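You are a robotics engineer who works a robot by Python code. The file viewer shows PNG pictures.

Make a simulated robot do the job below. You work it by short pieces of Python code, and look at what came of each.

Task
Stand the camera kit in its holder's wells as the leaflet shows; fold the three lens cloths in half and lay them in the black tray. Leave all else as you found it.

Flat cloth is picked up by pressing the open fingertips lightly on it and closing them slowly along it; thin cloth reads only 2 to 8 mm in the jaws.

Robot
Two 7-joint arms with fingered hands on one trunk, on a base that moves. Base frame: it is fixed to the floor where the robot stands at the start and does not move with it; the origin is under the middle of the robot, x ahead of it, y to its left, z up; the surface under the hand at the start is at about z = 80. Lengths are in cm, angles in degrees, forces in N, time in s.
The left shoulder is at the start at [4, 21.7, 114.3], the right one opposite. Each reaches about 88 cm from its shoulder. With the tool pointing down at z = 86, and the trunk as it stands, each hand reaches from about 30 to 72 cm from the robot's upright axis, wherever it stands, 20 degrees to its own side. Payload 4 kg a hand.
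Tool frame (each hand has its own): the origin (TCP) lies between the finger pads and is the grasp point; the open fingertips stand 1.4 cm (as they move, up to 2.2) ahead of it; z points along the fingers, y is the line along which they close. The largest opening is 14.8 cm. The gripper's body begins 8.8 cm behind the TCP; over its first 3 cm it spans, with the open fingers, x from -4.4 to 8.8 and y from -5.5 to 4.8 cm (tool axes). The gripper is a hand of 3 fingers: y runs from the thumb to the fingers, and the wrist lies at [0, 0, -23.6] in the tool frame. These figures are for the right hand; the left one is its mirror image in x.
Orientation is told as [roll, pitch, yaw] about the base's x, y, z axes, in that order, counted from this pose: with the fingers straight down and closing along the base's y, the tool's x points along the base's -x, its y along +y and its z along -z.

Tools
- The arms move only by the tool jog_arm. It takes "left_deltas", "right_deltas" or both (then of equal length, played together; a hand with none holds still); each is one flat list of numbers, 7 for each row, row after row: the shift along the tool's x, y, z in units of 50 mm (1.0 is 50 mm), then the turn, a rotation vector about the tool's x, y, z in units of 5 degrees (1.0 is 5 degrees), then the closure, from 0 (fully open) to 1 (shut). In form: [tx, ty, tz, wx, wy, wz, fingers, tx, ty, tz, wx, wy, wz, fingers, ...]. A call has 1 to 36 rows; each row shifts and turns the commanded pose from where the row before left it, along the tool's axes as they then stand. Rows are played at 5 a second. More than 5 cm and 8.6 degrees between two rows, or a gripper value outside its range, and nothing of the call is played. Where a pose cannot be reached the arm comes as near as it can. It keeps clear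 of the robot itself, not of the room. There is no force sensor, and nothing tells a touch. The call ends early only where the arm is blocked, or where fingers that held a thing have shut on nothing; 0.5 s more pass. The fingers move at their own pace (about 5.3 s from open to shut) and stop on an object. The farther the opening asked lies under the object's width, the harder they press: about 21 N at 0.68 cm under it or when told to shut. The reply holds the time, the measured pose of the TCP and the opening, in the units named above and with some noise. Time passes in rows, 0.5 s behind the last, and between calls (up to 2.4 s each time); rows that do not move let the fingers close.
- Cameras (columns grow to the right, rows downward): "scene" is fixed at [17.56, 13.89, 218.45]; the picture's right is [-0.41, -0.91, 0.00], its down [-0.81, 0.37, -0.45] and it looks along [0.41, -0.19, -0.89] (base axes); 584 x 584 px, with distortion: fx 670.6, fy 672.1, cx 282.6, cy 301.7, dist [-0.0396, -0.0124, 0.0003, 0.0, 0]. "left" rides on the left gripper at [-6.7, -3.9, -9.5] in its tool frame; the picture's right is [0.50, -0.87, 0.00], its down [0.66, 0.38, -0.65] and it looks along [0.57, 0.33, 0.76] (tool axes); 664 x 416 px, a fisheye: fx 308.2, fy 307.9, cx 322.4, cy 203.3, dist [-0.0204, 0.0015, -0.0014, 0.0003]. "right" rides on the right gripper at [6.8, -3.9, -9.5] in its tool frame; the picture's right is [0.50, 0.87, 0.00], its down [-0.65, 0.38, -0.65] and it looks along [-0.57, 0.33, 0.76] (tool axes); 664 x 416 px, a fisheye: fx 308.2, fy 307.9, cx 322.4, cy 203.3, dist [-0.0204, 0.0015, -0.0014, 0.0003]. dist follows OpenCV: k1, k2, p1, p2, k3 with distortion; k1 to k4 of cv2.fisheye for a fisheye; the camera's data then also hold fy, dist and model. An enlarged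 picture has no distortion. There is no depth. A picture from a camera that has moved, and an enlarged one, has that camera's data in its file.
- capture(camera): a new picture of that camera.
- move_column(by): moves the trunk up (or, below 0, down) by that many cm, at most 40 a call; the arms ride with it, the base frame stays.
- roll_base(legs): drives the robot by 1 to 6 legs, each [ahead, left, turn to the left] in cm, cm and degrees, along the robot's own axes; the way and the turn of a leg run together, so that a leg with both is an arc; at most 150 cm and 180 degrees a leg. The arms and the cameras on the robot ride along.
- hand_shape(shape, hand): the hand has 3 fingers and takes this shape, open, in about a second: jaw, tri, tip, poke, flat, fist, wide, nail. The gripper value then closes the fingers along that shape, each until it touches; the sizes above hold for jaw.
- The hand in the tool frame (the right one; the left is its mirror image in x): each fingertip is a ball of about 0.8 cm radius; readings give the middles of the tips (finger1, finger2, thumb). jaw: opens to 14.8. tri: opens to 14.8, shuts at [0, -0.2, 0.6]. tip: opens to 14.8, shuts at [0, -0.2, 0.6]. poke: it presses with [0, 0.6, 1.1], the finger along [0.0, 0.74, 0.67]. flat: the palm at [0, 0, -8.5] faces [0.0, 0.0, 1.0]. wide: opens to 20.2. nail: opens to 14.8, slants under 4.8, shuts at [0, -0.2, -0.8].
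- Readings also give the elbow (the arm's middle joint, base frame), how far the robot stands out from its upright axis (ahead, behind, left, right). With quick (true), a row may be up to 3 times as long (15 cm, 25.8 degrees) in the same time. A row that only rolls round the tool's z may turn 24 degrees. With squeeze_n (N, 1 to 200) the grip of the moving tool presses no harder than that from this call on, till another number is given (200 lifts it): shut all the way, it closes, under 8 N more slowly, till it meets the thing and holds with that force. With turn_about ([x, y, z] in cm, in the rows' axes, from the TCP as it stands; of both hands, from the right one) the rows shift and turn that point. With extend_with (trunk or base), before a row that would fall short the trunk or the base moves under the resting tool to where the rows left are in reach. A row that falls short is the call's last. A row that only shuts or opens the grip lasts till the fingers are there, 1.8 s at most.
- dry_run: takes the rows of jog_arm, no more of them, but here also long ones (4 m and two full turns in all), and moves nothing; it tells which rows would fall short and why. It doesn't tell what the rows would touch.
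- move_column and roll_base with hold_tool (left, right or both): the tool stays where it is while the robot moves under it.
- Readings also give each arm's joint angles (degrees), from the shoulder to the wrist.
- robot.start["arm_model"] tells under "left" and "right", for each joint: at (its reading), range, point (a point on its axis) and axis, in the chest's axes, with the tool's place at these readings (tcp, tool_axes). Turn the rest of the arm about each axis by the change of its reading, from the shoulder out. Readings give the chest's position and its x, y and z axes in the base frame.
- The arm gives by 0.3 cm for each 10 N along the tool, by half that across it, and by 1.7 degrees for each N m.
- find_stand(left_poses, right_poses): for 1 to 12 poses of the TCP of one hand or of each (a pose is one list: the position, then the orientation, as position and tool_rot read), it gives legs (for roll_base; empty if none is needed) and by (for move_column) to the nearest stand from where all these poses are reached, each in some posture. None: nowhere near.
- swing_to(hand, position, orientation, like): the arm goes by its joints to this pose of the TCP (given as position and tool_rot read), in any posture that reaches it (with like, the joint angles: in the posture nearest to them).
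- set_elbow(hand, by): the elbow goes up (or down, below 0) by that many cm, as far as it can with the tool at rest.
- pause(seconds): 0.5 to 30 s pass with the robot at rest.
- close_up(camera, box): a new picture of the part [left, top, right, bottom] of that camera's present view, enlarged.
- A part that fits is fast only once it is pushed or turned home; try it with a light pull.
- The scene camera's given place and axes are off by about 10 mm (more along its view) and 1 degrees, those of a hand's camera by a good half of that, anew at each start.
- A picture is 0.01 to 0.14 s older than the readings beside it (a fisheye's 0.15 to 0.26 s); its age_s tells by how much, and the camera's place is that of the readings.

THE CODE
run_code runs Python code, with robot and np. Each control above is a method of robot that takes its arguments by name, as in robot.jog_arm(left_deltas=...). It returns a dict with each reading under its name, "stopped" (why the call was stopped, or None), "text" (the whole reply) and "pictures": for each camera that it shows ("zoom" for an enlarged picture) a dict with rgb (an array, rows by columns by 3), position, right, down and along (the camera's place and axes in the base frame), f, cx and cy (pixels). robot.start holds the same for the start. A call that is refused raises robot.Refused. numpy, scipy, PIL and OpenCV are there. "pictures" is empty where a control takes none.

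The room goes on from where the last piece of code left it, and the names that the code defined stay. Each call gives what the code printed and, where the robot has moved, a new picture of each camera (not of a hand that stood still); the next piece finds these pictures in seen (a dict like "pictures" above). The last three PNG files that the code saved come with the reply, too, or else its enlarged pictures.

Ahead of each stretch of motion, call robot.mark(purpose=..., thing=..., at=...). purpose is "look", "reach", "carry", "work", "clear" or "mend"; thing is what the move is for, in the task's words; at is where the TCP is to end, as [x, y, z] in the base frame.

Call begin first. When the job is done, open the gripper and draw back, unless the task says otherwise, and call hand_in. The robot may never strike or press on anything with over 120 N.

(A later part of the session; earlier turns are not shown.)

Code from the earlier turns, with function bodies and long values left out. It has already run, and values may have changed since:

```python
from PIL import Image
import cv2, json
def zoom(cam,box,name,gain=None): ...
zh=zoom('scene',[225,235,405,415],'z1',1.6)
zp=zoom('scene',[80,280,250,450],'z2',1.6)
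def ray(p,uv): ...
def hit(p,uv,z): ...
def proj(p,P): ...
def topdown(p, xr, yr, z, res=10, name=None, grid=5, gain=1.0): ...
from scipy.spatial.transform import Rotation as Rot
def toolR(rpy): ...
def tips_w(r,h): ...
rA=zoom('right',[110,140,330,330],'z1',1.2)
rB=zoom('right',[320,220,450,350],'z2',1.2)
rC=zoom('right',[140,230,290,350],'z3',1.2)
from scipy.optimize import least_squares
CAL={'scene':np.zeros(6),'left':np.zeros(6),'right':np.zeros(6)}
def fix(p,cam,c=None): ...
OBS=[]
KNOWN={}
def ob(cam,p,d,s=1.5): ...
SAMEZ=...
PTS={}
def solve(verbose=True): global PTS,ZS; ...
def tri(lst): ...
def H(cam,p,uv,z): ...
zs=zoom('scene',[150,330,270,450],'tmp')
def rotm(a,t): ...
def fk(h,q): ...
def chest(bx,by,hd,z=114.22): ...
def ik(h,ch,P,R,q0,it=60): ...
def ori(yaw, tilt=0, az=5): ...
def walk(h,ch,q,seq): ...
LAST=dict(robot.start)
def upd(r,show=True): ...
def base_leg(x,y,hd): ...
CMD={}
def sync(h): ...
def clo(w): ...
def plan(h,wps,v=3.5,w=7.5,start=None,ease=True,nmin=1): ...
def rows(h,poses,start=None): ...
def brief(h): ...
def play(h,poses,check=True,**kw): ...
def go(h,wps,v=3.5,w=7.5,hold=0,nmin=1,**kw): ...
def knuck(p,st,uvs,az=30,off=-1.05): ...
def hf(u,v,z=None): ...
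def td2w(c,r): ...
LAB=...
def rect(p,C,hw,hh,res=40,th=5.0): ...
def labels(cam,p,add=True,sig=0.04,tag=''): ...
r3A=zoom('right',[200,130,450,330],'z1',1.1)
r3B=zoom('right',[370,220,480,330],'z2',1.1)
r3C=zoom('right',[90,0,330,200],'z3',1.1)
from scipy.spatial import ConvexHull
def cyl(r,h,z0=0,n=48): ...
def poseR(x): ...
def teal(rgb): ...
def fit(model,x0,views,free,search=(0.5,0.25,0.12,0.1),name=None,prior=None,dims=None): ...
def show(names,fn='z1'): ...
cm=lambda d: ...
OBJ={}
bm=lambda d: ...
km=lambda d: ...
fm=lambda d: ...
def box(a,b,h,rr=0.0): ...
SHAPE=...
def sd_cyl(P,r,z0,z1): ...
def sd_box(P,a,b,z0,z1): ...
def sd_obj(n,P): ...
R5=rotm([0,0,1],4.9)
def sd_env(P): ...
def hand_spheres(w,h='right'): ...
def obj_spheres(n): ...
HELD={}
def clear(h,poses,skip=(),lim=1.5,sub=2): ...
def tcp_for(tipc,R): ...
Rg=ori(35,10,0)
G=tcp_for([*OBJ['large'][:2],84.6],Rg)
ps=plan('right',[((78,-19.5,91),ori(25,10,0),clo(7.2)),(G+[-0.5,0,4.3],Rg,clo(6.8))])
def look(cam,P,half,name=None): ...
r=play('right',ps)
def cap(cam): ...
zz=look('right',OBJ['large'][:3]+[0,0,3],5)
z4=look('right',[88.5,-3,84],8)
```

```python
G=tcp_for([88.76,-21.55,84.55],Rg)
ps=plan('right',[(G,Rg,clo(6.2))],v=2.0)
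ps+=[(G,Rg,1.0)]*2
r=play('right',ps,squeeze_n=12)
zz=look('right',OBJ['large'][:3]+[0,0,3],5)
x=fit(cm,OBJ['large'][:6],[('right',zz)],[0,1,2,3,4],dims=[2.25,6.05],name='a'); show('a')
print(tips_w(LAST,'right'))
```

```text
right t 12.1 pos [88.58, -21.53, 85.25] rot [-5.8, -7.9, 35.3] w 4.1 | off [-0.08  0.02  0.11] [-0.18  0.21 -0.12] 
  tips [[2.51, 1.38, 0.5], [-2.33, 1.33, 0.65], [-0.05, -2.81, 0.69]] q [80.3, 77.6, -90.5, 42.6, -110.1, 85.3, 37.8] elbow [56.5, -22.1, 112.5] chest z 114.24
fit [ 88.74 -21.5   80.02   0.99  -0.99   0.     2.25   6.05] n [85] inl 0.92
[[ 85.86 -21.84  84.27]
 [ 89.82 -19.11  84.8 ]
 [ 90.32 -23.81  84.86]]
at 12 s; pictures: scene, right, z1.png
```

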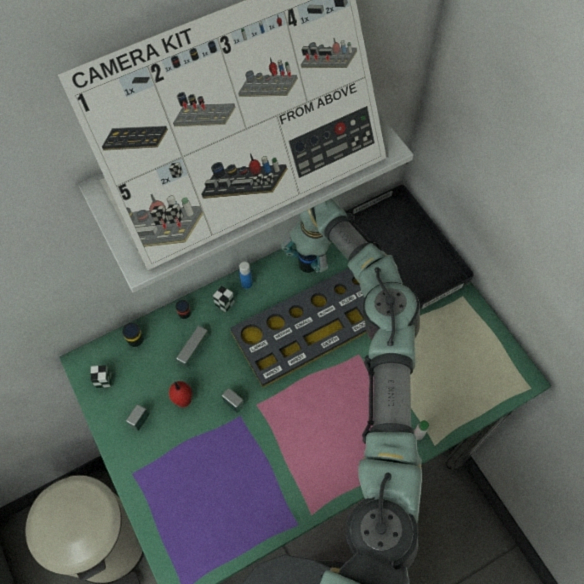

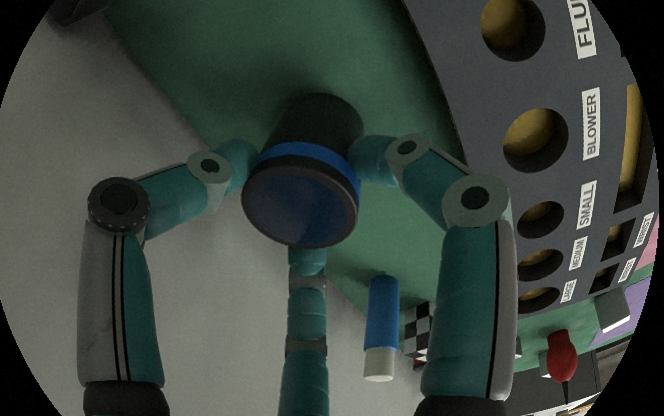

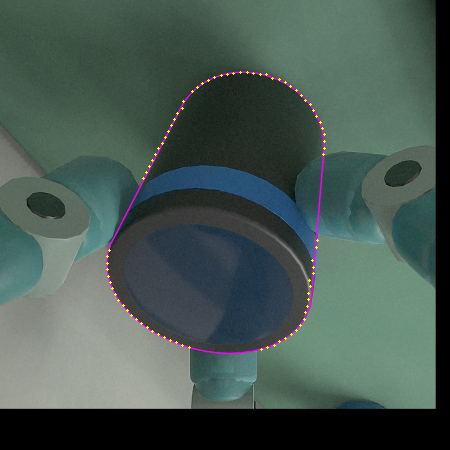

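```python
labels('right',seen['right'])
solve(False)
def ring(kind,*d):
    return cyl(d[0],0)[:48] if kind=='c' else np.array([[a*d[0]/2,b*d[1]/2,0] for a,b in((1,1),(1,-1),(-1,-1),(-1,1))])
WELL={}
Z=ZS['holder']
for n,rad in dict(LARGE=2.4,MEDIUM=2.0,SMALL=1.6,BLOWER=1.8,FLUID=1.4,SWABS=1.2).items():
    vs=[('scene',zh),('right',r3A if n in('LARGE','MEDIUM','SMALL') else r3C)]
    if n=='BLOWER': vs=[('scene',zh),('right',rC)]
    WELL[n]=fit(lambda d:ring('c',d[0]),[*PTS[n][:2],Z,0,0,0],vs,[0,1,6],dims=[rad],search=(0.2,0.1,0.08),name=n)
for n,(c,r_,a,b) in dict(WRIST1=(267,616,2.5,4.4),WRIST2=(503,597,2.5,4.4),DEPTH=(833,569,2.7,9.2),BLOCK1=(1147,541,3.4,3.4),BLOCK2=(1347,524,3.4,3.4)).items():
    P=td2w(c,r_)+PTS['lD']-LAB['lD']
    WELL[n]=fit(lambda d:ring('r',d[0],d[1]),[*P[:2],Z,0,0,5],[('scene',zh),('right',r3C if n[0]!='W' else rA)],[0,1,5,6,7],dims=[a,b],search=(0.2,0.1,0.08),name=n)
show(['LARGE','SWABS','WRIST1'],'z1'); show(['WRIST2','DEPTH','BLOCK2'],'z2')
print({n:PTS[n] for n in LAB})
```

```text
right lL(-0.09,0.09) lM(-0.11,0.08) lS(-0.12,0.08) lB(-0.13,0.09) lW1(-0.07,0.05) lW2(-0.10,0.11)
cost 24.3904275136796 n 182
{'scene': array([-0.56,  0.43,  2.61,  0.09, -0.84,  0.35]), 'left': array([ 0.37, -0.03,  0.02,  0.19,  0.53, -0.16]), 'right': array([ 0.77, -0.2 , -0.01, -0.17,  0.  ,  0.27])}
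sd [0.4  0.35 0.17 0.15 0.17 0.09 0.12 0.11 0.12 0.22 0.25 0.2  0.05 0.07 0.1  0.07 0.05 0.06 0.09 0.14]
{'holder': np.float64(82.43769998602743), 'cloth': np.float64(80.27203025871509)}
fit [76.76 -2.37 82.44  0.    0.    0.    2.4 ] n [117, 120] inl 0.99
fit [77.27 -8.33 82.44  0.    0.    0.    2.01] n [120, 120] inl 1.00
fit [ 77.7  -13.5   82.44   0.     0.     0.     1.61] n [120, 120] inl 1.00
fit [ 78.19 -19.27  82.44   0.     0.     0.     1.81] n [120, 120] inl 1.00
fit [ 78.66 -24.85  82.44   0.     0.     0.     1.41] n [120, 120] inl 1.00
fit [ 79.04 -29.34  82.44   0.     0.     0.     1.21] n [120, 120] inl 1.00
fit [69.56 -2.75 82.44  0.    0.    4.94  2.52  4.42] n [120, 120] inl 1.00
fit [70.06 -8.62 82.44  0.    0.    4.85  2.52  4.41] n [120, 120] inl 1.00
fit [ 70.77 -16.88  82.44   0.     0.     4.81   2.72   9.21] n [120, 120] inl 1.00
fit [ 71.43 -24.74  82.44   0.     0.     4.69   3.44   3.43] n [120, 120] inl 1.00
fit [ 71.85 -29.72  82.44   0.     0.     4.62   3.45   3.44] n [120, 120] inl 1.00
{'lL': array([73.51, -2.65, 82.44]), 'lM': array([74.01, -8.62, 82.44]), 'lS': array([ 74.44, -13.79,  82.44]), 'lB': array([ 74.92, -19.57,  82.44]), 'lF': array([ 75.41, -25.15,  82.44]), 'lSw': array([ 75.78, -29.63,  82.44]), 'lW1': array([66.81, -2.99, 82.43]), 'lW2': array([67.32, -8.88, 82.43]), 'lD': array([ 68.  , -17.13,  82.44]), 'lB1': array([ 68.67, -25.  ,  82.44]), 'lB2': array([ 69.08, -29.98,  82.44])}
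at 12 s; pictures: z1.png, z2.png
```

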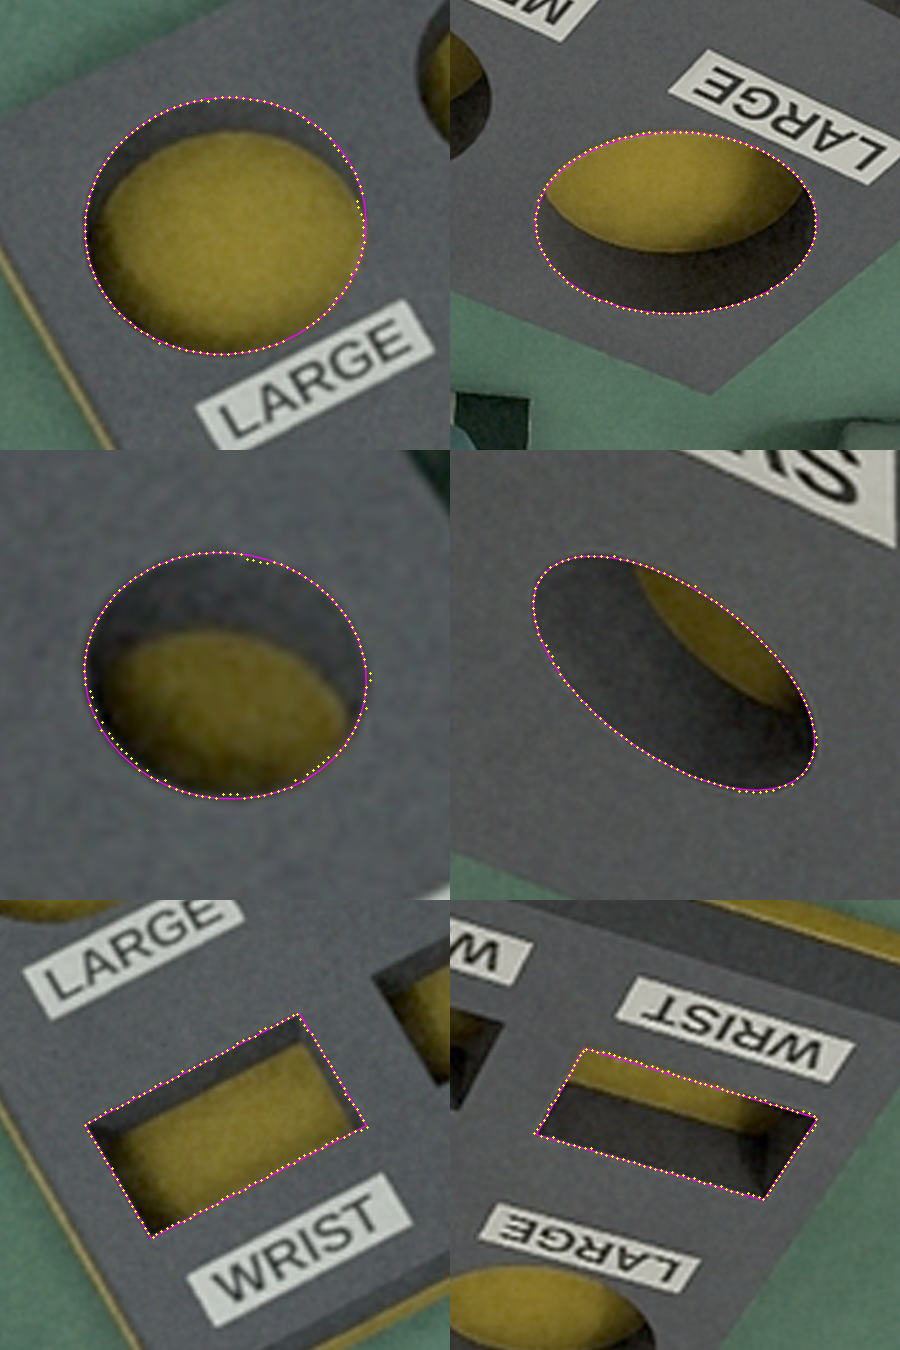

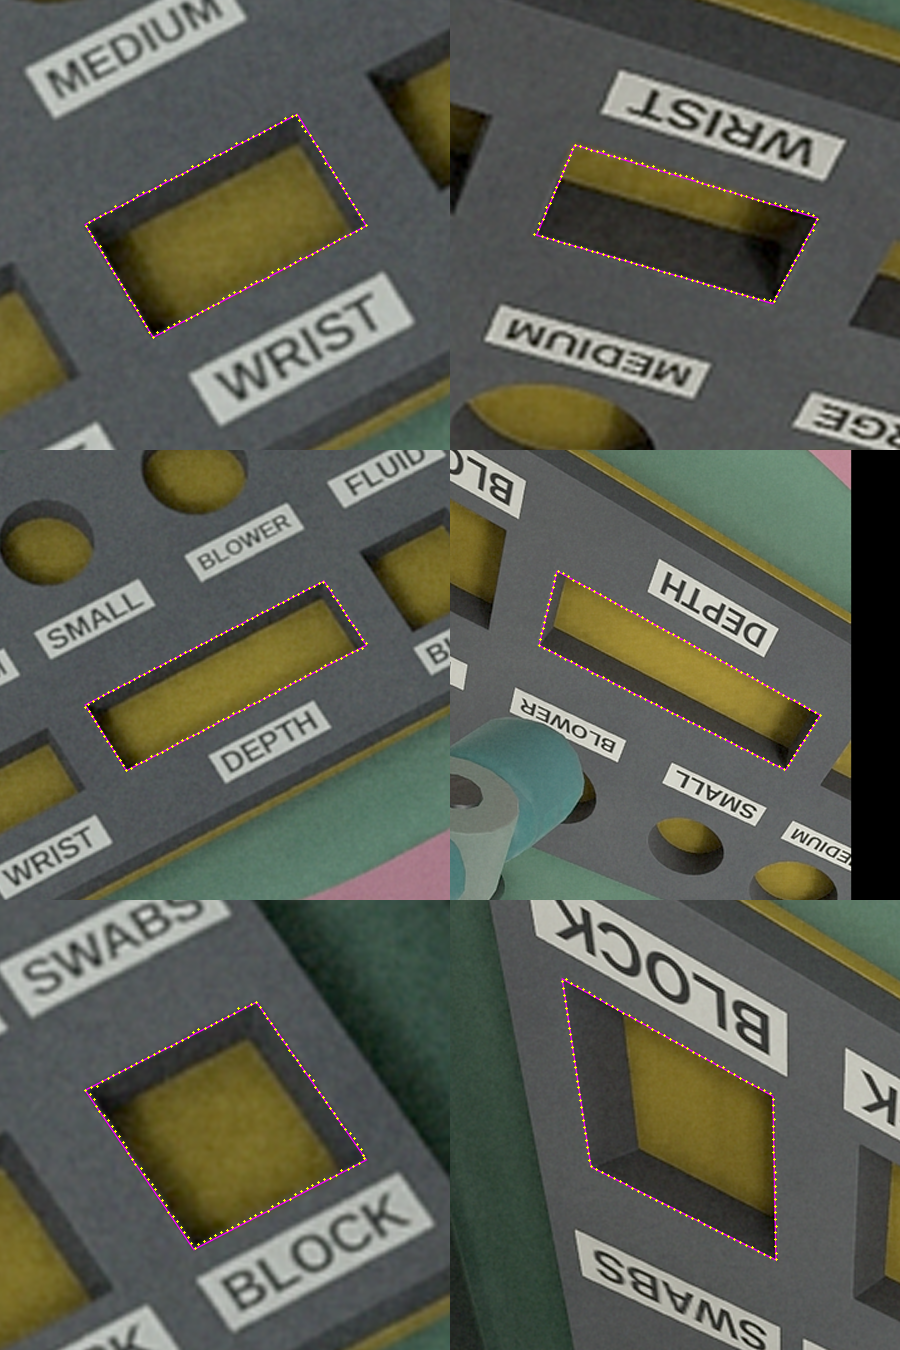

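```python
c=H('right',r3C,(128,267),Z); print('floor z',[ (z,np.round(H('right',r3C,(157,257),z)-c,2)[:2]) for z in (80.6,80.8,81.0)])
def take(n,x,h='right'):
    R=toolR(LAST[h+'_tool_rot']); P=np.array(LAST[h+'_position'])
    HELD[h]=(n,R.T@(x[:3]-P),R.T@poseR(x))
def tool_for(P,yaw,h='right'):
    n,po,Ro=HELD[h]; R=rotm([0,0,1],yaw)@Ro.T; return np.array(P,float)-R@po,R
def held_x(h='right'):
    n,po,Ro=HELD[h]; R=toolR(LAST[h+'_tool_rot']); P=np.array(LAST[h+'_position']); M=R@Ro
    ax=np.cross([0,0,1],M[:,2]); rv=ax/max(np.linalg.norm(ax),1e-9)*np.degrees(np.arccos(np.clip(M[2,2],-1,1)))
    Mz=Rot.from_rotvec(np.radians(rv)).as_matrix().T@M
    return np.r_[P+R@po,rv[:2],np.degrees(np.arctan2(Mz[1,0],Mz[0,0]))]
def holder_shift(p,near,cam='right'):
    # 3D shift of the holder as this picture sees it, from the labels
    o=labels(cam,p,add=False); q=fix(p,cam); ns=list(o)
    wt=np.array([1/(1+np.linalg.norm(PTS[n]-near)/8) for n in ns])
    def res(d):
        r=[(proj(q,PTS[n]+d)[0]-o[n])*w/p['f']*np.linalg.norm(PTS[n]-q['position'])/0.02 for n,w in zip(ns,wt)]
        return np.r_[np.ravel(r),d[2]/0.08]
    s=least_squares(res,np.zeros(3),loss='soft_l1'); print('holder shift',s.x,'n',len(ns)); return s.x
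x=fit(cm,x[:6],[('right',zz)],[0,1,2,3,4],dims=[2.25,6.05])
take('large',x)
robot.mark(purpose='carry',thing='large lens',at=[76.8,-2.4,86])
P,R=tool_for([*WELL['LARGE'][:2],83.3],-15)
P0=CMD['right'][0]
ps=plan('right',[(P0+[-0.3,0,3.8],None,None),((P0+P)/2*[1,1,0]+[-2.5,-2,89.8],None,None),(P+[0,-1,1.0],R,None),(P,R,None)],v=3)
c=clear('right',ps,lim=2)
```

```text
floor z [(80.6, array([ 0.3, -0.2])), (80.8, array([ 0.15, -0.08])), (81.0, array([0.01, 0.04]))]
fit [ 88.64 -21.58  80.11   1.43  -1.39   0.     2.25   6.05] n [87] inl 0.91
clearance {'table/load': (0.79, 'load', 0), 'holder/load': (1.0, 'load', 10)} rows 11
at 12 s; pictures: none, as the robot has not moved
```

```python
FLOOR=80.97
def measure(well,model,dims,free=(0,1,2,3,4),half=5,name='a',scene=False):
    x0=held_x(); n=HELD['right'][0]; hh=SHAPE[n][-1] if SHAPE[n][0]!='b' else 8
    p=cap('right'); d=holder_shift(p,WELL[well][:3])
    zz=look('right',x0[:3]+[0,0,hh/2],half)
    x=fit(model,x0,[('right',zz)],list(free),dims=dims,name=name,search=(0.3,0.15,0.1,0.08))
    take(n,x); print('expected',x0); print('bottom - well',x[:3]-WELL[well][:3]-d,'tilt',x[3:5],'yaw',x[5])
    return x,d,zz
r=play('right',ps)
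x,d,zz=measure('LARGE',cm,[2.25,6.05]); show('a')
```

```text
right t 14.8 pos [76.72, -2.19, 88.56] rot [-6.0, -5.8, 20.3] w 4.08 | off [-0.15  0.02  0.12] [ 0.1   0.19 -0.03] 
  tips [[2.51, 1.38, 0.5], [-2.33, 1.33, 0.65], [-0.05, -2.81, 0.69]] q [88.0, 79.2, -91.5, 94.8, -131.4, 103.2, 96.5] elbow [56.0, -22.9, 113.9] chest z 114.26
right lL(-0.12,0.17)
holder shift [-0.12  0.17  0.  ] n 1
fit [ 76.59  -2.3   83.45   0.67  -0.4  -15.03   2.25   6.05] n [85] inl 0.96
expected [ 76.59  -2.34  83.42   0.1    0.19 -15.03]
bottom - well [-0.05 -0.11  1.01] tilt [ 0.67 -0.4 ] yaw -15.027084077051017
at 15 s; pictures: scene, right, z1.png
```

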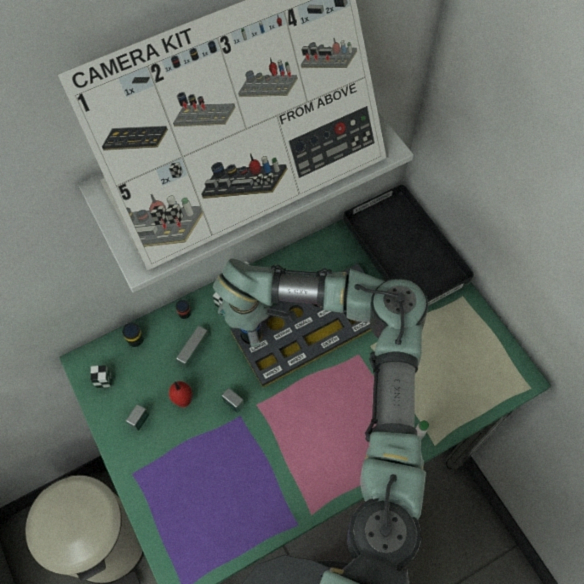

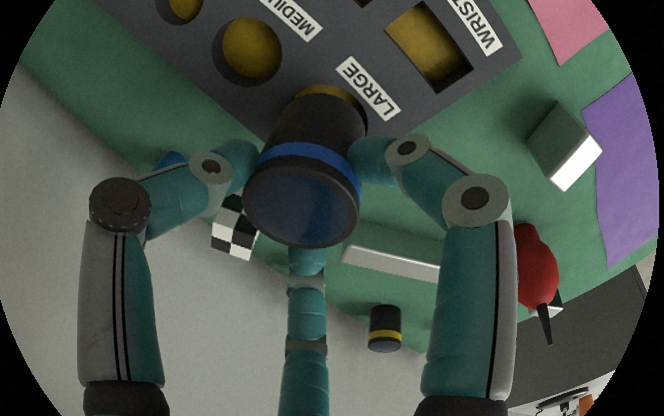

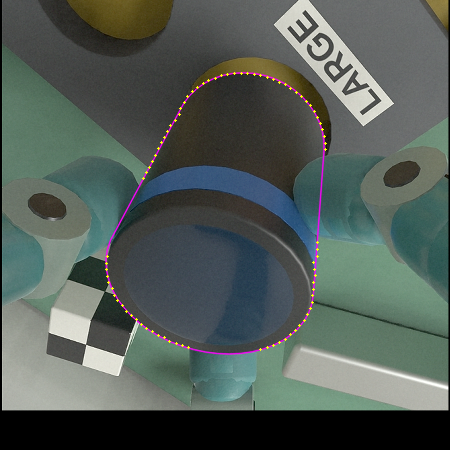

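```python
import io, contextlib
FULL=set()
def wellmodel(n):
    w=WELL[n]; return ring('c',w[6]) if len(w)==7 else ring('r',w[6],w[7])
def holder_shift(p,near,cam='right',skip=(),add=True):
    with contextlib.redirect_stdout(io.StringIO()): o=labels(cam,p,add=add)
    q=fix(p,cam); L=[(n,PTS[n],o[n]) for n in o]
    for n,w in WELL.items():
        if n in FULL or n in skip or np.linalg.norm(w[:3]-near)>17: continue
        uv=proj(q,wellmodel(n)+w[:3])
        if uv.min()<2 or uv[:,0].max()>660 or uv[:,1].max()>412: continue
        with contextlib.redirect_stdout(io.StringIO()) as f:
            try:
                z=look(cam,w[:3],np.abs(wellmodel(n)).max()+1.0); x=fit(wellmodel(n),w[:6],[(cam,z)],[0,1],search=(0.35,0.15,0.08))
            except Exception as e: continue
        t=f.getvalue(); k=int(t.split('n [')[1].split(']')[0]); inl=float(t.split('inl')[1])
        if k>100 and inl>0.85: L.append((n,w[:3],proj(q,x[:3])[0]))
    print('  '.join('%s(%.2f,%.2f)'%(n,*(hit(q,uv,P[2])-P)[:2]) for n,P,uv in L))
    def res(d):
        r=[(proj(q,P+d)[0]-uv)/(1+np.linalg.norm(P-near)/8)/p['f']*np.linalg.norm(P-q['position'])/0.015 for n,P,uv in L]
        return np.r_[np.ravel(r),d[2]/0.1,d[:2]/0.3]
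    s=least_squares(res,np.zeros(3),loss='soft_l1'); print('holder shift',s.x,'n',len(L)); return s.x
d=holder_shift(cap('right'),WELL['LARGE'][:3],skip=['LARGE'])
print(x[:3]-WELL['LARGE'][:3]-d)
im=zz['rgb'].copy(); im=(255*(im/255.)**0.7).astype(np.uint8); q=fix(zz,'right')
for u in proj(q,wellmodel('LARGE')+WELL['LARGE'][:3]+d): cv2.circle(im,tuple(np.int32(np.round(u))),1,(255,0,255),-1)
Image.fromarray(im).save('z1.png')
```

```text
lL(-0.12,0.17)  MEDIUM(-0.17,0.27)
holder shift [-0.08  0.24 -0.19] n 2
[-0.1  -0.18  1.2 ]
at 15 s; pictures: z1.png
```

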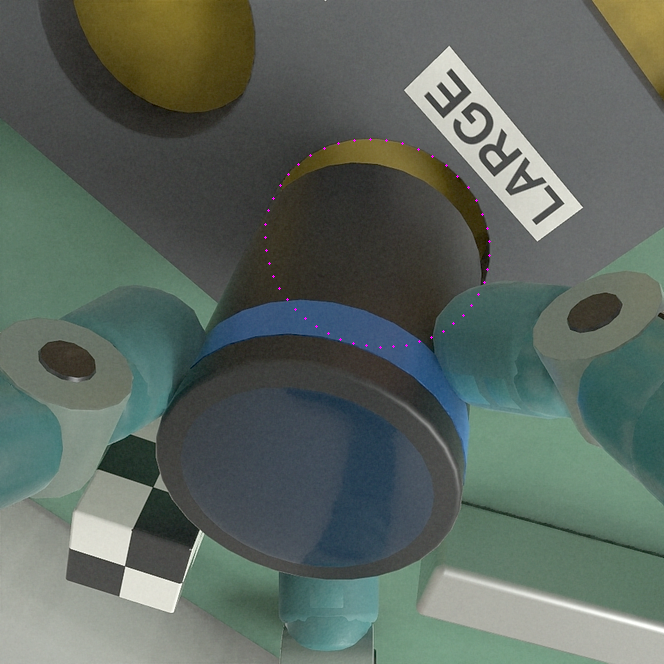

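```python
from scipy.sparse import lil_matrix
def solve(verbose=False):
    global PTS,ZS,NUI
    names=sorted({o[2] for o in OBS}); idx={n:i for i,n in enumerate(names)}; groups=list(SAMEZ)
    key=lambda o:(o[0],)+tuple(np.round(o[1]['position'],1))
    poses=sorted({key(o) for o in OBS if o[0]!='scene'}); pi={k:i for i,k in enumerate(poses)}
    x0=[*CAL['scene'],*CAL['left'],*CAL['right']]+[ZS[g] for g in groups]+[0]*(6*len(poses)); k0=18+len(groups); k=len(x0)
    for n in names:
        if n in PTS: P=PTS[n]
        elif n in KNOWN: P=KNOWN[n][0]
        else:
            o=[o for o in OBS if o[2]==n][0]; P=hit(fix(o[1],o[0]),o[3],82)
        x0+=list(P)
    bypic={}
    for o in OBS: bypic.setdefault(id(o[1]),[]).append(o)
    B=[(os_[0][0],os_[0][1],pi.get(key(os_[0])),[idx[o[2]] for o in os_],np.array([o[3] for o in os_]),np.array([o[4] for o in os_])[:,None]) for os_ in bypic.values()]
    def res(x):
        C={'scene':x[:6],'left':x[6:12],'right':x[12:18]}; P=x[k:].reshape(-1,3); NU=x[k0:k].reshape(-1,6); r=[]
        for cam,p,j,ii,uv,sg in B:
            q=fix(p,cam,C[cam]+(NU[j] if j is not None else 0)); r.append(((proj(q,P[ii])-uv)/sg).ravel())
        r+=[x[:6]/np.array([1,1,1.5,1,1,1]),x[6:18]/0.6,(NU/np.array([.1,.1,.1,.13,.13,.13])).ravel()]
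        for n,(p,s) in KNOWN.items():
            if n in idx: r.append((P[idx[n]]-p)/np.array(s))
        for gi,g in enumerate(groups):
            r.append([(P[idx[n],2]-x[18+gi])/(0.02 if g!='cloth' else 0.1) for n in SAMEZ[g] if n in idx])
        return np.concatenate(r)
    s=least_squares(res,np.array(x0),loss='soft_l1',f_scale=1.5,max_nfev=12)
    x=s.x; CAL['scene'],CAL['left'],CAL['right']=x[:6],x[6:12],x[12:18]
    old=dict(PTS); PTS={n:x[k+3*i:k+3*i+3] for n,i in idx.items()}; ZS=dict(zip(groups,x[18:k0])); NUI=dict(zip(poses,x[k0:k].reshape(-1,6)))
    # move the wells with the labels
    A=np.array([old[n] for n in LAB]); Bn=np.array([PTS[n] for n in LAB]); M=np.linalg.lstsq(np.c_[A[:,:2],np.ones(11)],Bn,rcond=None)[0]
    for n,w in WELL.items(): w[:3]=np.r_[w[:2],1]@M
    sd=np.sqrt(np.diag(np.linalg.pinv(s.jac.T@s.jac)))
    print('cost',s.cost,CAL,'\nsd',sd[:k0],ZS,'labels moved',(Bn-A).mean(0)); 
    if verbose:
        for kk,v in NUI.items(): print(kk,v)
p=cap('right'); q=fix(p,'right')
solve(True)
Z=ZS['holder']
d=holder_shift(p,WELL['LARGE'][:3],skip=['LARGE'],add=False)
x=fit(cm,x[:6],[('right',zz)],[0,1,2,3,4],dims=[2.25,6.05],search=(0.3,0.15,0.1,0.08))
print(x[:3]-WELL['LARGE'][:3]-d)
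tw=tips_w(LAST,'right'); ax=poseR(x)[:,2]
print('tip distances from axis',[np.linalg.norm(np.cross(t-x[:3],ax)) for t in tw])
```

```text
cost 19.903321898461968 {'scene': array([-0.3 ,  0.29,  2.67,  0.02, -0.99,  0.31]), 'left': array([ 0.36, -0.02,  0.03,  0.18,  0.45, -0.3 ]), 'right': array([ 0.68, -0.15,  0.12, -0.13,  0.13,  0.23])} 
sd [0.44 0.4  0.21 0.18 0.19 0.12 0.16 0.14 0.15 0.27 0.29 0.24 0.1  0.09 0.13 0.14 0.13 0.12 0.13 0.16] {'holder': np.float64(82.35529150068515), 'cloth': np.float64(80.19485601111307)} labels moved [ 0.07  0.1  -0.08]
('left', np.float64(33.0), np.float64(71.6), np.float64(115.5)) [-0.    0.    0.   -0.01 -0.01  0.  ]
('left', np.float64(60.8), np.float64(28.4), np.float64(115.4)) [ 0.01 -0.   -0.    0.01  0.03 -0.02]
('right', np.float64(36.4), np.float64(-17.6), np.float64(113.8)) [ 0.01  0.01  0.01 -0.01 -0.01  0.03]
('right', np.float64(46.1), np.float64(21.2), np.float64(113.8)) [-0.01  0.01 -0.01 -0.01 -0.01 -0.  ]
('right', np.float64(58.5), np.float64(-18.6), np.float64(103.4)) [ 0.07  0.   -0.04  0.01  0.06  0.03]
('right', np.float64(70.5), np.float64(-7.5), np.float64(97.7)) [-0.07 -0.04 -0.    0.02 -0.03 -0.01]
('right', np.float64(83.4), np.float64(-28.5), np.float64(98.5)) [ 0.01 -0.    0.02 -0.   -0.01 -0.02]
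('right', np.float64(83.7), np.float64(-28.5), np.float64(94.1)) [ 0.01  0.02  0.01 -0.01  0.   -0.01]
lL(-0.05,0.10)  MEDIUM(-0.09,0.19)
holder shift [-0.    0.16 -0.18] n 2
fit [ 76.71  -2.26  83.38   0.65  -0.27 -15.03   2.25   6.05] n [85] inl 0.94
[-0.1  -0.18  1.21]
tip distances from axis [np.float64(2.7553323082660124), np.float64(2.817962542364602), np.float64(2.7687462652203685)]
at 15 s; pictures: 074_zoom.png
```

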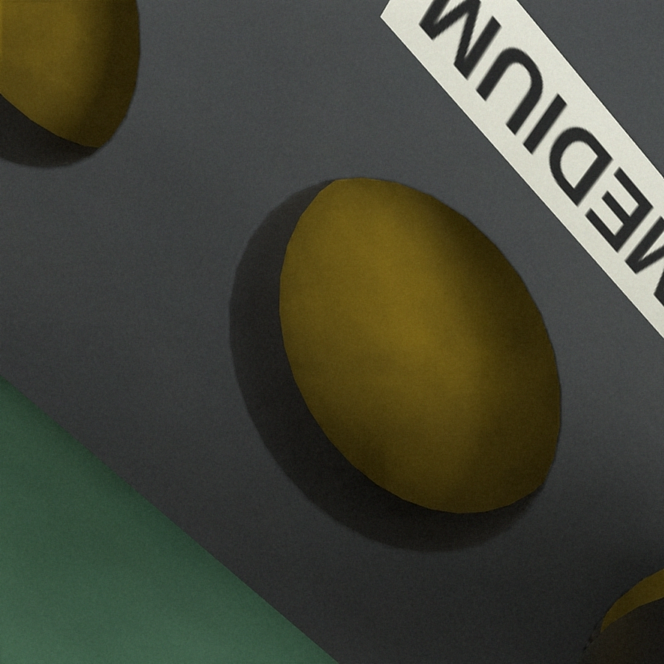

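```python
def insert(e,depth=1.35,dyaw=0,tilt=(0,0),piv=None):
    # e = bottom - well
    P0,R0_,c=CMD['right']; n,po,Ro=HELD['right']; b=P0+R0_@po
    R=rotm([0,0,1],dyaw)@Rot.from_rotvec(np.radians([-tilt[0],-tilt[1],0])).as_matrix()@R0_
    T=lambda dz:b+np.array([-e[0],-e[1],dz])-R@po
    ps=[(T(-max(e[2]-0.6,0)*0.7),R,c),(T(-max(e[2]-0.35,0)),R,c),(T(-e[2]+0.05),R,c),(T(-e[2]-0.35),R,c),(T(-e[2]-0.85),R,c),(T(-e[2]-depth),R,c)]
    return ps
take('large',x)
ps=insert([-0.09,-0.16,1.18])
r=play('right',ps)
zz=look('right',held_x()[:3]+[0,0,3],5,'z1')
x=fit(cyl(2.25,4.5,1.55),held_x(),[('right',zz)],[0,1,2,3,4],search=(0.2,0.1,0.08),name='a'); print(held_x(),WELL['LARGE'])
```

```text
right t 16.6 pos [76.7, -2.19, 86.92] rot [-5.9, -6.1, 19.9] w 4.29 | off [-0.26 -0.14  1.01] [ 0.3  -0.06 -0.42] 
  tips [[2.5, 1.15, 0.37], [-2.44, 1.13, 0.53], [0.05, -3.12, 0.56]] q [85.0, 78.6, -91.4, 93.8, -130.4, 99.4, 98.7] elbow [56.2, -22.6, 113.4] chest z 114.27
fit [ 76.68  -2.31  81.81  -0.37   0.14 -15.42] n [60] inl 0.85
[ 76.71  -2.24  81.74   0.84  -0.53 -15.42] [76.81 -2.25 82.36  0.    0.    0.    2.4 ]
at 17 s; pictures: scene, right, z1.png
```

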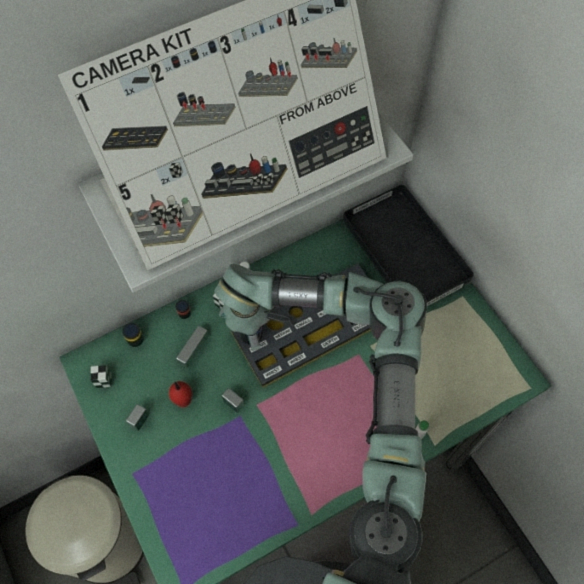

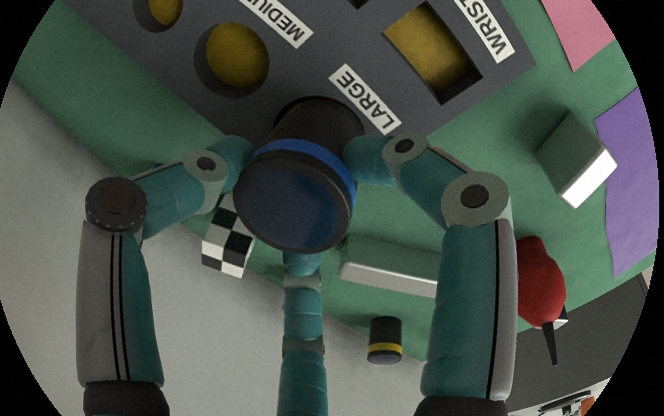

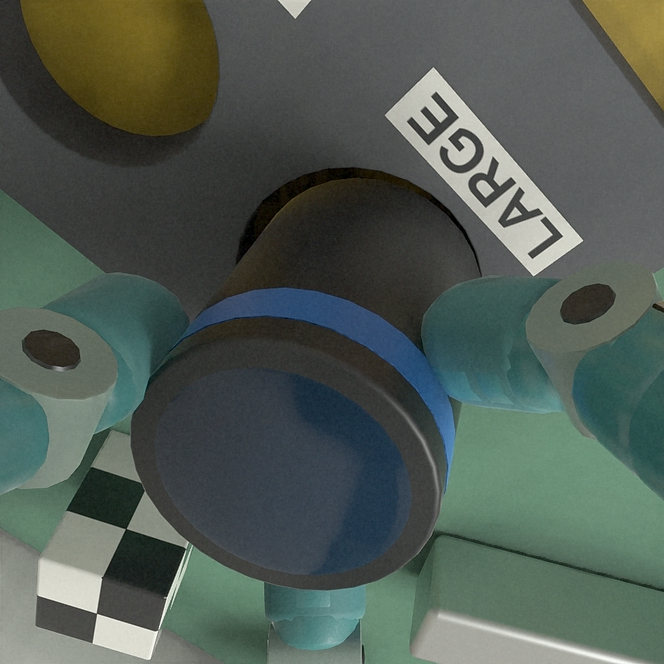

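```python
x0=held_x(); x0[2]+=0.3; x0[3]=4; 
x=fit(cyl(2.25,6.05),x0,[('right',zz)],[0,1,2,3,4],search=(0.6,0.4,0.2,0.1,0.08),name='a'); show('a','z2')
p=cap('right'); d=holder_shift(p,WELL['LARGE'][:3],skip=['LARGE'],add=False)
print(x[:3]-WELL['LARGE'][:3]-d)
zb=look('right',[76.5,-2.3,82.3],2.8)
im=(255*(zb['rgb']/255.)**0.5).astype(np.uint8); q=fix(zb,'right')
for u in proj(q,wellmodel('LARGE')+WELL['LARGE'][:3]+d): cv2.circle(im,tuple(np.int32(np.round(u))),1,(255,0,255),-1)
for u in proj(q,cyl(2.25,0)[:48]@poseR(x).T+x[:3]): cv2.circle(im,tuple(np.int32(np.round(u))),1,(0,255,255),-1)
Image.fromarray(im).save('z1.png')
zs_=look('scene',[76.5,-2.3,84],7,'z3')
```

```text
fit [ 76.76  -2.05  82.04   5.41   0.41 -15.42] n [78] inl 0.88
lL(0.01,-0.02)  MEDIUM(-0.00,0.02)
holder shift [ 0.03  0.01 -0.06] n 2
[-0.08  0.19 -0.26]
at 17 s; pictures: z2.png, z1.png, z3.png
```

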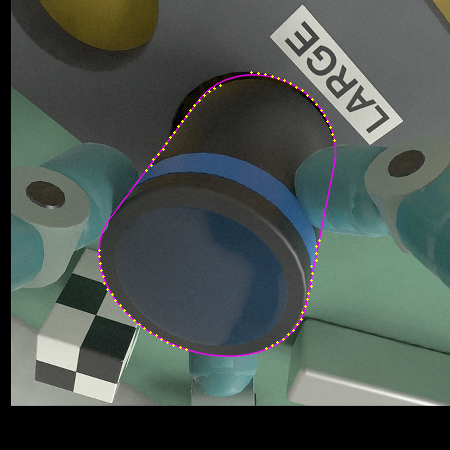

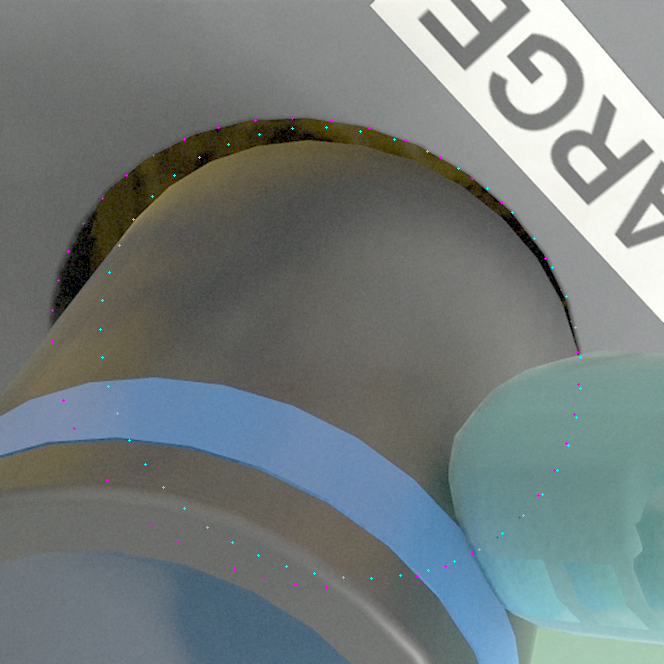

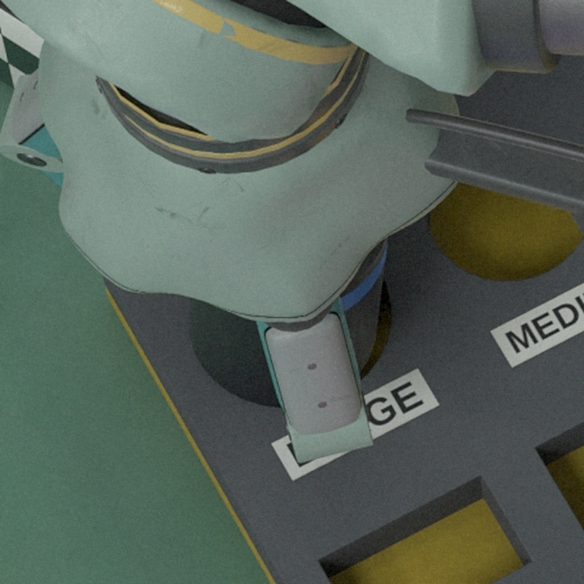

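```python
OBS[:]=[o for o in OBS if not(o[0]=='right' and abs(o[1]['position'][0]-70.5)<0.2)]
take('large',x)
robot.mark(purpose='mend',thing='large lens',at=[76.8,-2.3,87.6])
P0,Rr,c=CMD['right']
ps=[(P0+[-0.03,-0.06,0.9],Rr,c),(P0+[-0.05,-0.12,1.7],Rr,c)]; ps+=[ps[-1]]*2
r=play('right',ps)
def measure(well,model,dims,free=(0,1,2,3,4),half=5,name='a',x0=None,search=(0.4,0.2,0.1,0.08)):
    xe=held_x(); x0=xe if x0 is None else x0; n=HELD['right'][0]; hh=SHAPE[n][-1] if SHAPE[n][0]!='b' else 8
    p=cap('right'); d=holder_shift(p,WELL[well][:3],skip=[well])
    zz=look('right',x0[:3]+[0,0,hh/2],half)
    x=fit(model,x0,[('right',zz)],list(free),dims=dims,name=name,search=search)
    take(n,x); e=x[:3]-WELL[well][:3]-d; print('expected',xe); print('bottom - well',e,'tilt',x[3:5],'yaw',x[5])
    im=(255*(zz['rgb']/255.)**0.6).astype(np.uint8); q=fix(zz,'right')
    cv2.polylines(im,[np.int32(np.round(proj(q,wellmodel(well)@poseR(WELL[well]).T+WELL[well][:3]+d)*16))],True,(0,255,255),1,cv2.LINE_AA,4)
    uv=proj(q,(model(x[6:]) if callable(model) else model)@poseR(x).T+x[:3]); cv2.polylines(im,[np.int32(np.round(uv[ConvexHull(uv).vertices]*16))],True,(255,0,255),1,cv2.LINE_AA,4)
    Image.fromarray(im).save('z1.png')
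    return x,e,zz
x,e,zz=measure('LARGE',cm,[2.25,6.05])
```

```text
right t 18.3 pos [76.79, -2.11, 87.72] rot [-6.0, -5.8, 20.3] w 4.13 | off [-0.12  0.06  0.11] [ 0.1   0.19 -0.03] 
  tips [[2.51, 1.36, 0.5], [-2.44, 1.27, 0.45], [-0.02, -2.92, 0.61]] q [86.3, 79.0, -91.0, 94.4, -131.0, 101.6, 97.3] elbow [56.1, -22.8, 113.6] chest z 114.26
lL(0.01,-0.02)  MEDIUM(0.00,-0.01)
holder shift [ 0.01 -0.01 -0.02] n 2
fit [ 76.93  -1.99  82.7    3.51  -1.68 -15.04   2.25   6.05] n [85] inl 0.93
expected [ 76.82  -1.99  82.84   5.21   0.7  -15.04]
bottom - well [0.11 0.27 0.36] tilt [ 3.51 -1.68] yaw -15.038590129594464
at 18 s; pictures: scene, right, z1.png
```

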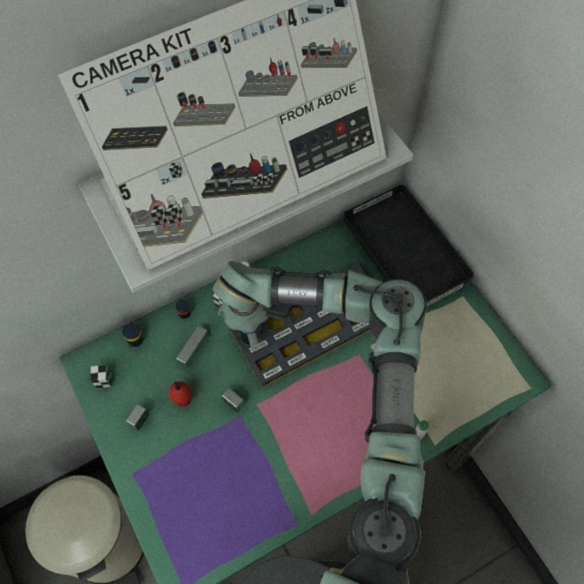

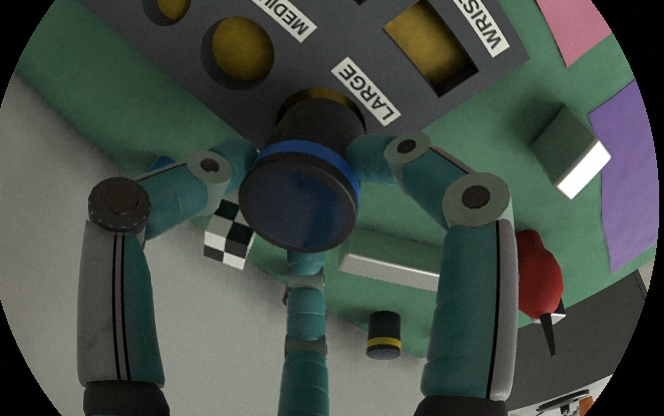

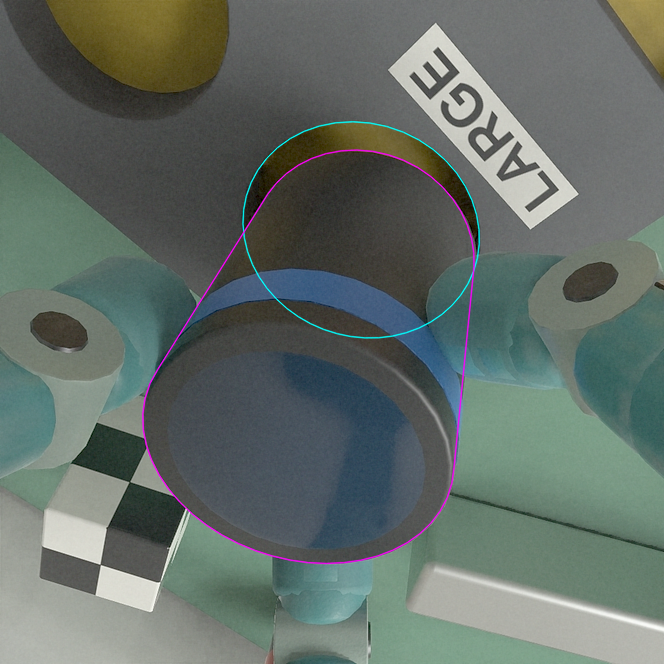

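```python
def adjust(e,dz=0,dyaw=0,tilt=(0,0)):
    P0,R0_,c=CMD['right']; n,po,Ro=HELD['right']; b=P0+R0_@po
    R=rotm([0,0,1],dyaw)@Rot.from_rotvec(np.radians([-tilt[0],-tilt[1],0])).as_matrix()@R0_
    return (b+np.array([-e[0],-e[1],dz])-R@po,R,c)
t=adjust([0.11,0.27],-0.2,0,(2.8,-1.1))
r=play('right',[t]*3)
x,e,zz=measure('LARGE',cm,[2.25,6.05])
```

```text
right t 19.3 pos [76.78, -2.23, 87.56] rot [-8.6, -3.9, 20.5] w 4.14 | off [-0.12 -0.03  0.15] [-0.19 -0.04 -0.05] 
  tips [[2.5, 1.43, 0.5], [-2.44, 1.27, 0.45], [-0.02, -2.92, 0.61]] q [87.0, 77.1, -92.2, 93.2, -133.5, 105.3, 95.8] elbow [56.7, -21.8, 113.6] chest z 114.26
lL(0.04,-0.07)  MEDIUM(0.04,-0.06)  WRIST1(0.06,-0.07)
holder shift [ 0.05 -0.06 -0.02] n 3
fit [ 76.59  -2.47  82.62  -0.55   2.16 -15.04   2.25   6.05] n [84] inl 0.95
expected [ 76.84  -2.38  82.53   0.42  -0.81 -15.04]
bottom - well [-0.27 -0.16  0.28] tilt [-0.55  2.16] yaw -15.039934133541873
at 19 s; pictures: scene, z1.png
```

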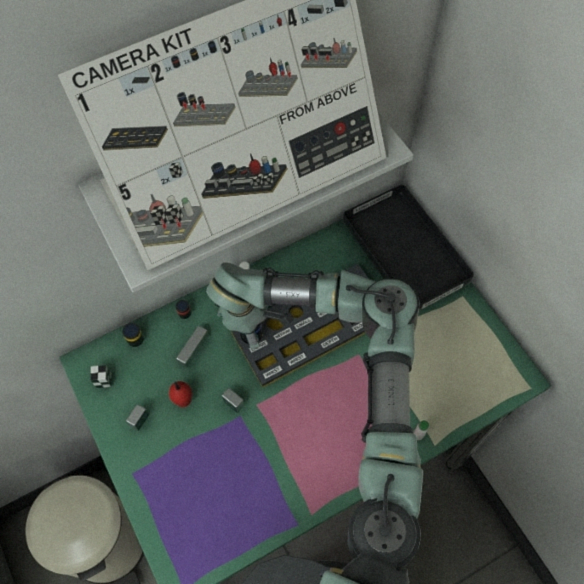

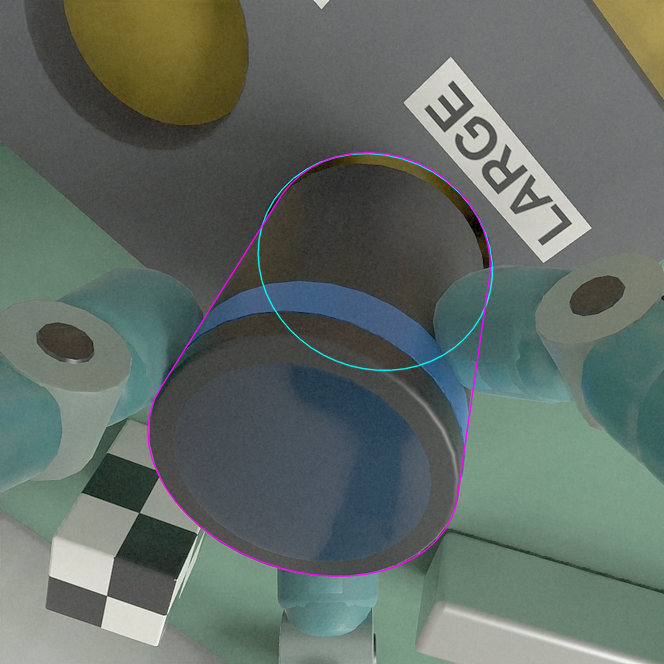

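```python
x=fit(cm,[76.84,-2.38,82.53,0.42,-0.81,-15],[('right',zz)],[0,1,2,3,4],dims=[2.25,6.05],search=(0.08,0.06,0.05),name='a'); show('a','z2')
take('large',x); e=x[:3]-WELL['LARGE'][:3]-[0.05,-0.06,-0.02]; print(e)
if np.linalg.norm(e[:2])<0.12:
    robot.mark(purpose='carry',thing='large lens',at=[76.9,-2.2,85.9])
    ps=[adjust(e,-dz) for dz in (0.15,0.5,1.0,e[2]+1.33)]; ps+=[ps[-1]]
    r=play('right',ps)
    zz=look('right',held_x()[:3]+[0,0,3],5,'z1')
```

```text
fit [ 76.86  -2.38  82.56   0.48  -0.89 -15.     2.25   6.05] n [86] inl 1.00
[ 0.   -0.08  0.22]
right t 20.8 pos [76.76, -2.14, 85.96] rot [-8.6, -3.9, 20.5] w 4.13 | off [-0.14 -0.02  0.1 ] [-0.19 -0.04 -0.05] 
  tips [[2.51, 1.27, 0.57], [-2.44, 1.27, 0.45], [-0.02, -2.92, 0.61]] q [84.6, 76.8, -92.2, 92.8, -132.7, 102.3, 97.7] elbow [56.8, -21.6, 113.2] chest z 114.26
at 21 s; pictures: scene, right, z2.png, z1.png
```

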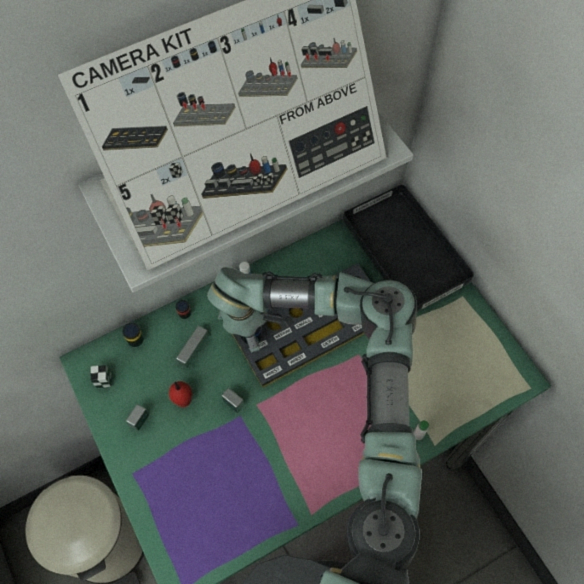

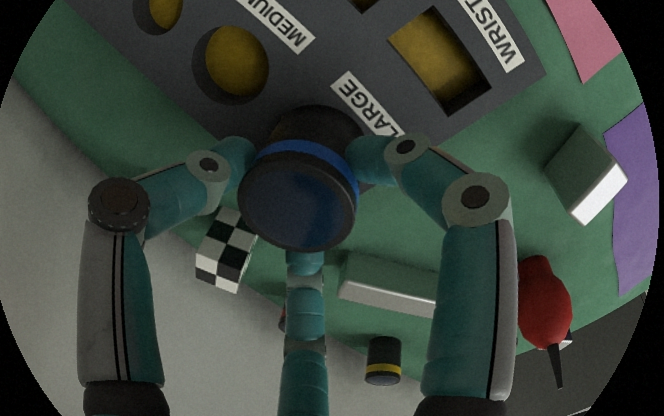

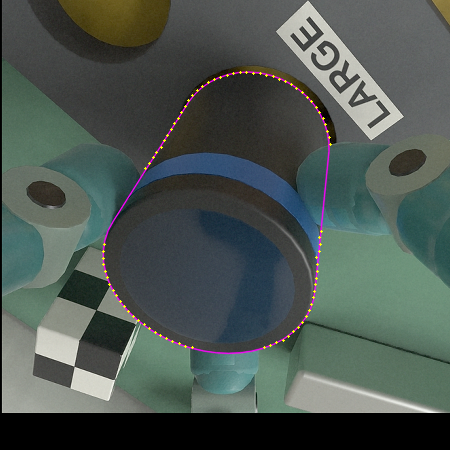

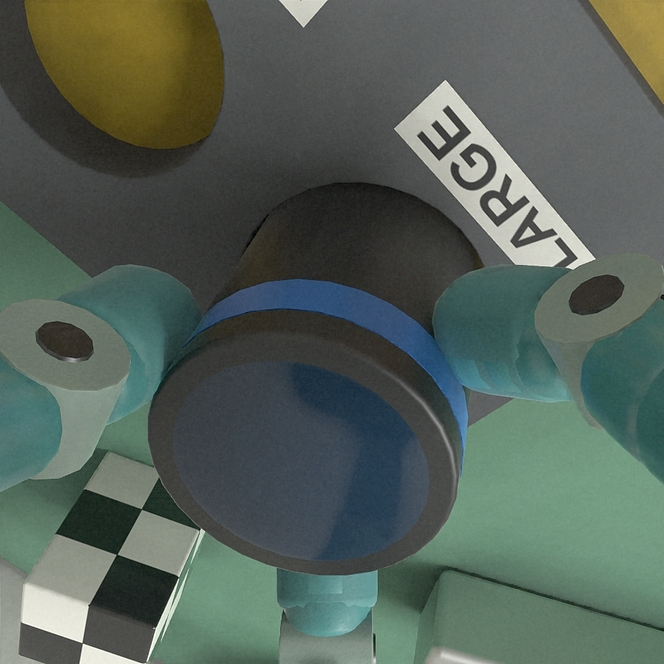

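```python
def drop(n,well):
    w=WELL[well]; OBJ[n]=np.array(OBJ[n]); OBJ[n][:3]=[w[0],w[1],Z-1.47]; OBJ[n][3:5]=0
    if SHAPE[n][0]=='x': OBJ[n][5]=185
    HELD.pop('right',None); FULL.add(well)
def release(width,up,extra=()):
    P0,Rr,c=CMD['right']; cw=clo(width)
    ps=[(P0,Rr,cw)]; ps+=plan('right',[(P0+[0,0,up],None,cw)],v=2.2,start=ps[0],ease=False)
    return ps
for n in OBJ:
    if n!='large': OBJ[n][2]=80.1
OBJ['medium']=fit(cm,OBJ['medium'][:6],[('scene',zp),('right',rB),('right',r3B)],[0,1,6,7],dims=[1.85,4.7])
OBJ['small']=fit(cm,OBJ['small'][:6],[('scene',zp),('right',r3A)],[0,1,6,7],dims=[1.45,3.8])
drop('large','LARGE')
ps1=release(6.0,3.6)
Rg=ori(35,12,10); G=tcp_for([*OBJ['medium'][:2],83.6],Rg)
ps2=plan('right',[(ps1[-1][0]+[1.5,3,0.8],None,None),(G+[-1.5,-3.5,4.5],Rg,clo(6)),(G+[-0.2,0,2.6],Rg,clo(5.8)),(G,Rg,clo(5.4))],v=3.3,start=ps1[-1])
c=clear('right',ps1+ps2,lim=2.5)
```

```text
fit [87.4  21.44 80.1   0.    0.    0.    1.86  4.73] n [119, 120, 114] inl 0.71
fit [88.93  9.16 80.1   0.    0.    0.    1.46  3.74] n [120, 120] inl 0.69
clearance {'backwall': (2.38, 'f270.2', 13), 'table': (1.93, 'f30.0', 13), 'holder': (1.56, 'f30.0', 0), 'large': (0.47, 'f30.0', 0), 'medium': (0.65, 'f30.0', 13)} rows 14
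at 21 s; pictures: none, as the robot has not moved
```

```python
robot.mark(purpose='clear',thing='large lens',at=[float(v) for v in ps1[-1][0]])
r=play('right',ps1)
robot.mark(purpose='reach',thing='medium lens',at=[float(v) for v in G])
r=play('right',ps2+[(G,Rg,1.0)]*2,squeeze_n=10)
zz=look('right',OBJ['medium'][:3]+[0,0,2.4],4.5)
x=fit(cm,OBJ['medium'][:6],[('right',zz)],[0,1,2,3,4],dims=[1.85,4.73],name='a',search=(0.3,0.15,0.08)); show('a')
take('medium',x)
```

```text
right t 22.8 pos [76.77, -2.18, 89.56] rot [-8.6, -3.9, 20.6] w 6.1 | off [-0.13 -0.06  0.1 ] [-0.19 -0.04  0.05] 
  tips [[3.19, 1.88, 0.49], [-3.39, 1.86, 0.69], [0.0, -3.81, 0.65]] q [89.3, 77.3, -91.4, 93.4, -134.9, 109.5, 93.3] elbow [56.7, -21.8, 114.1] chest z 114.26
right t 26.9 pos [87.21, 21.45, 84.29] rot [-5.3, -10.7, 35.3] w 3.42 | off [-0.07  0.04  0.1 ] [-0.23  0.04 -0.22] 
  tips [[2.0, 1.17, 0.63], [-2.19, 1.23, 0.55], [0.01, -2.49, 0.61]] q [82.5, 38.1, -86.6, 42.6, -127.2, 89.7, 77.1] elbow [61.0, 2.2, 110.4] chest z 114.17
fit [87.49 21.43 80.22  1.38 -1.36  0.    1.85  4.73] n [87] inl 0.92
at 27 s; pictures: scene, right, z1.png
```

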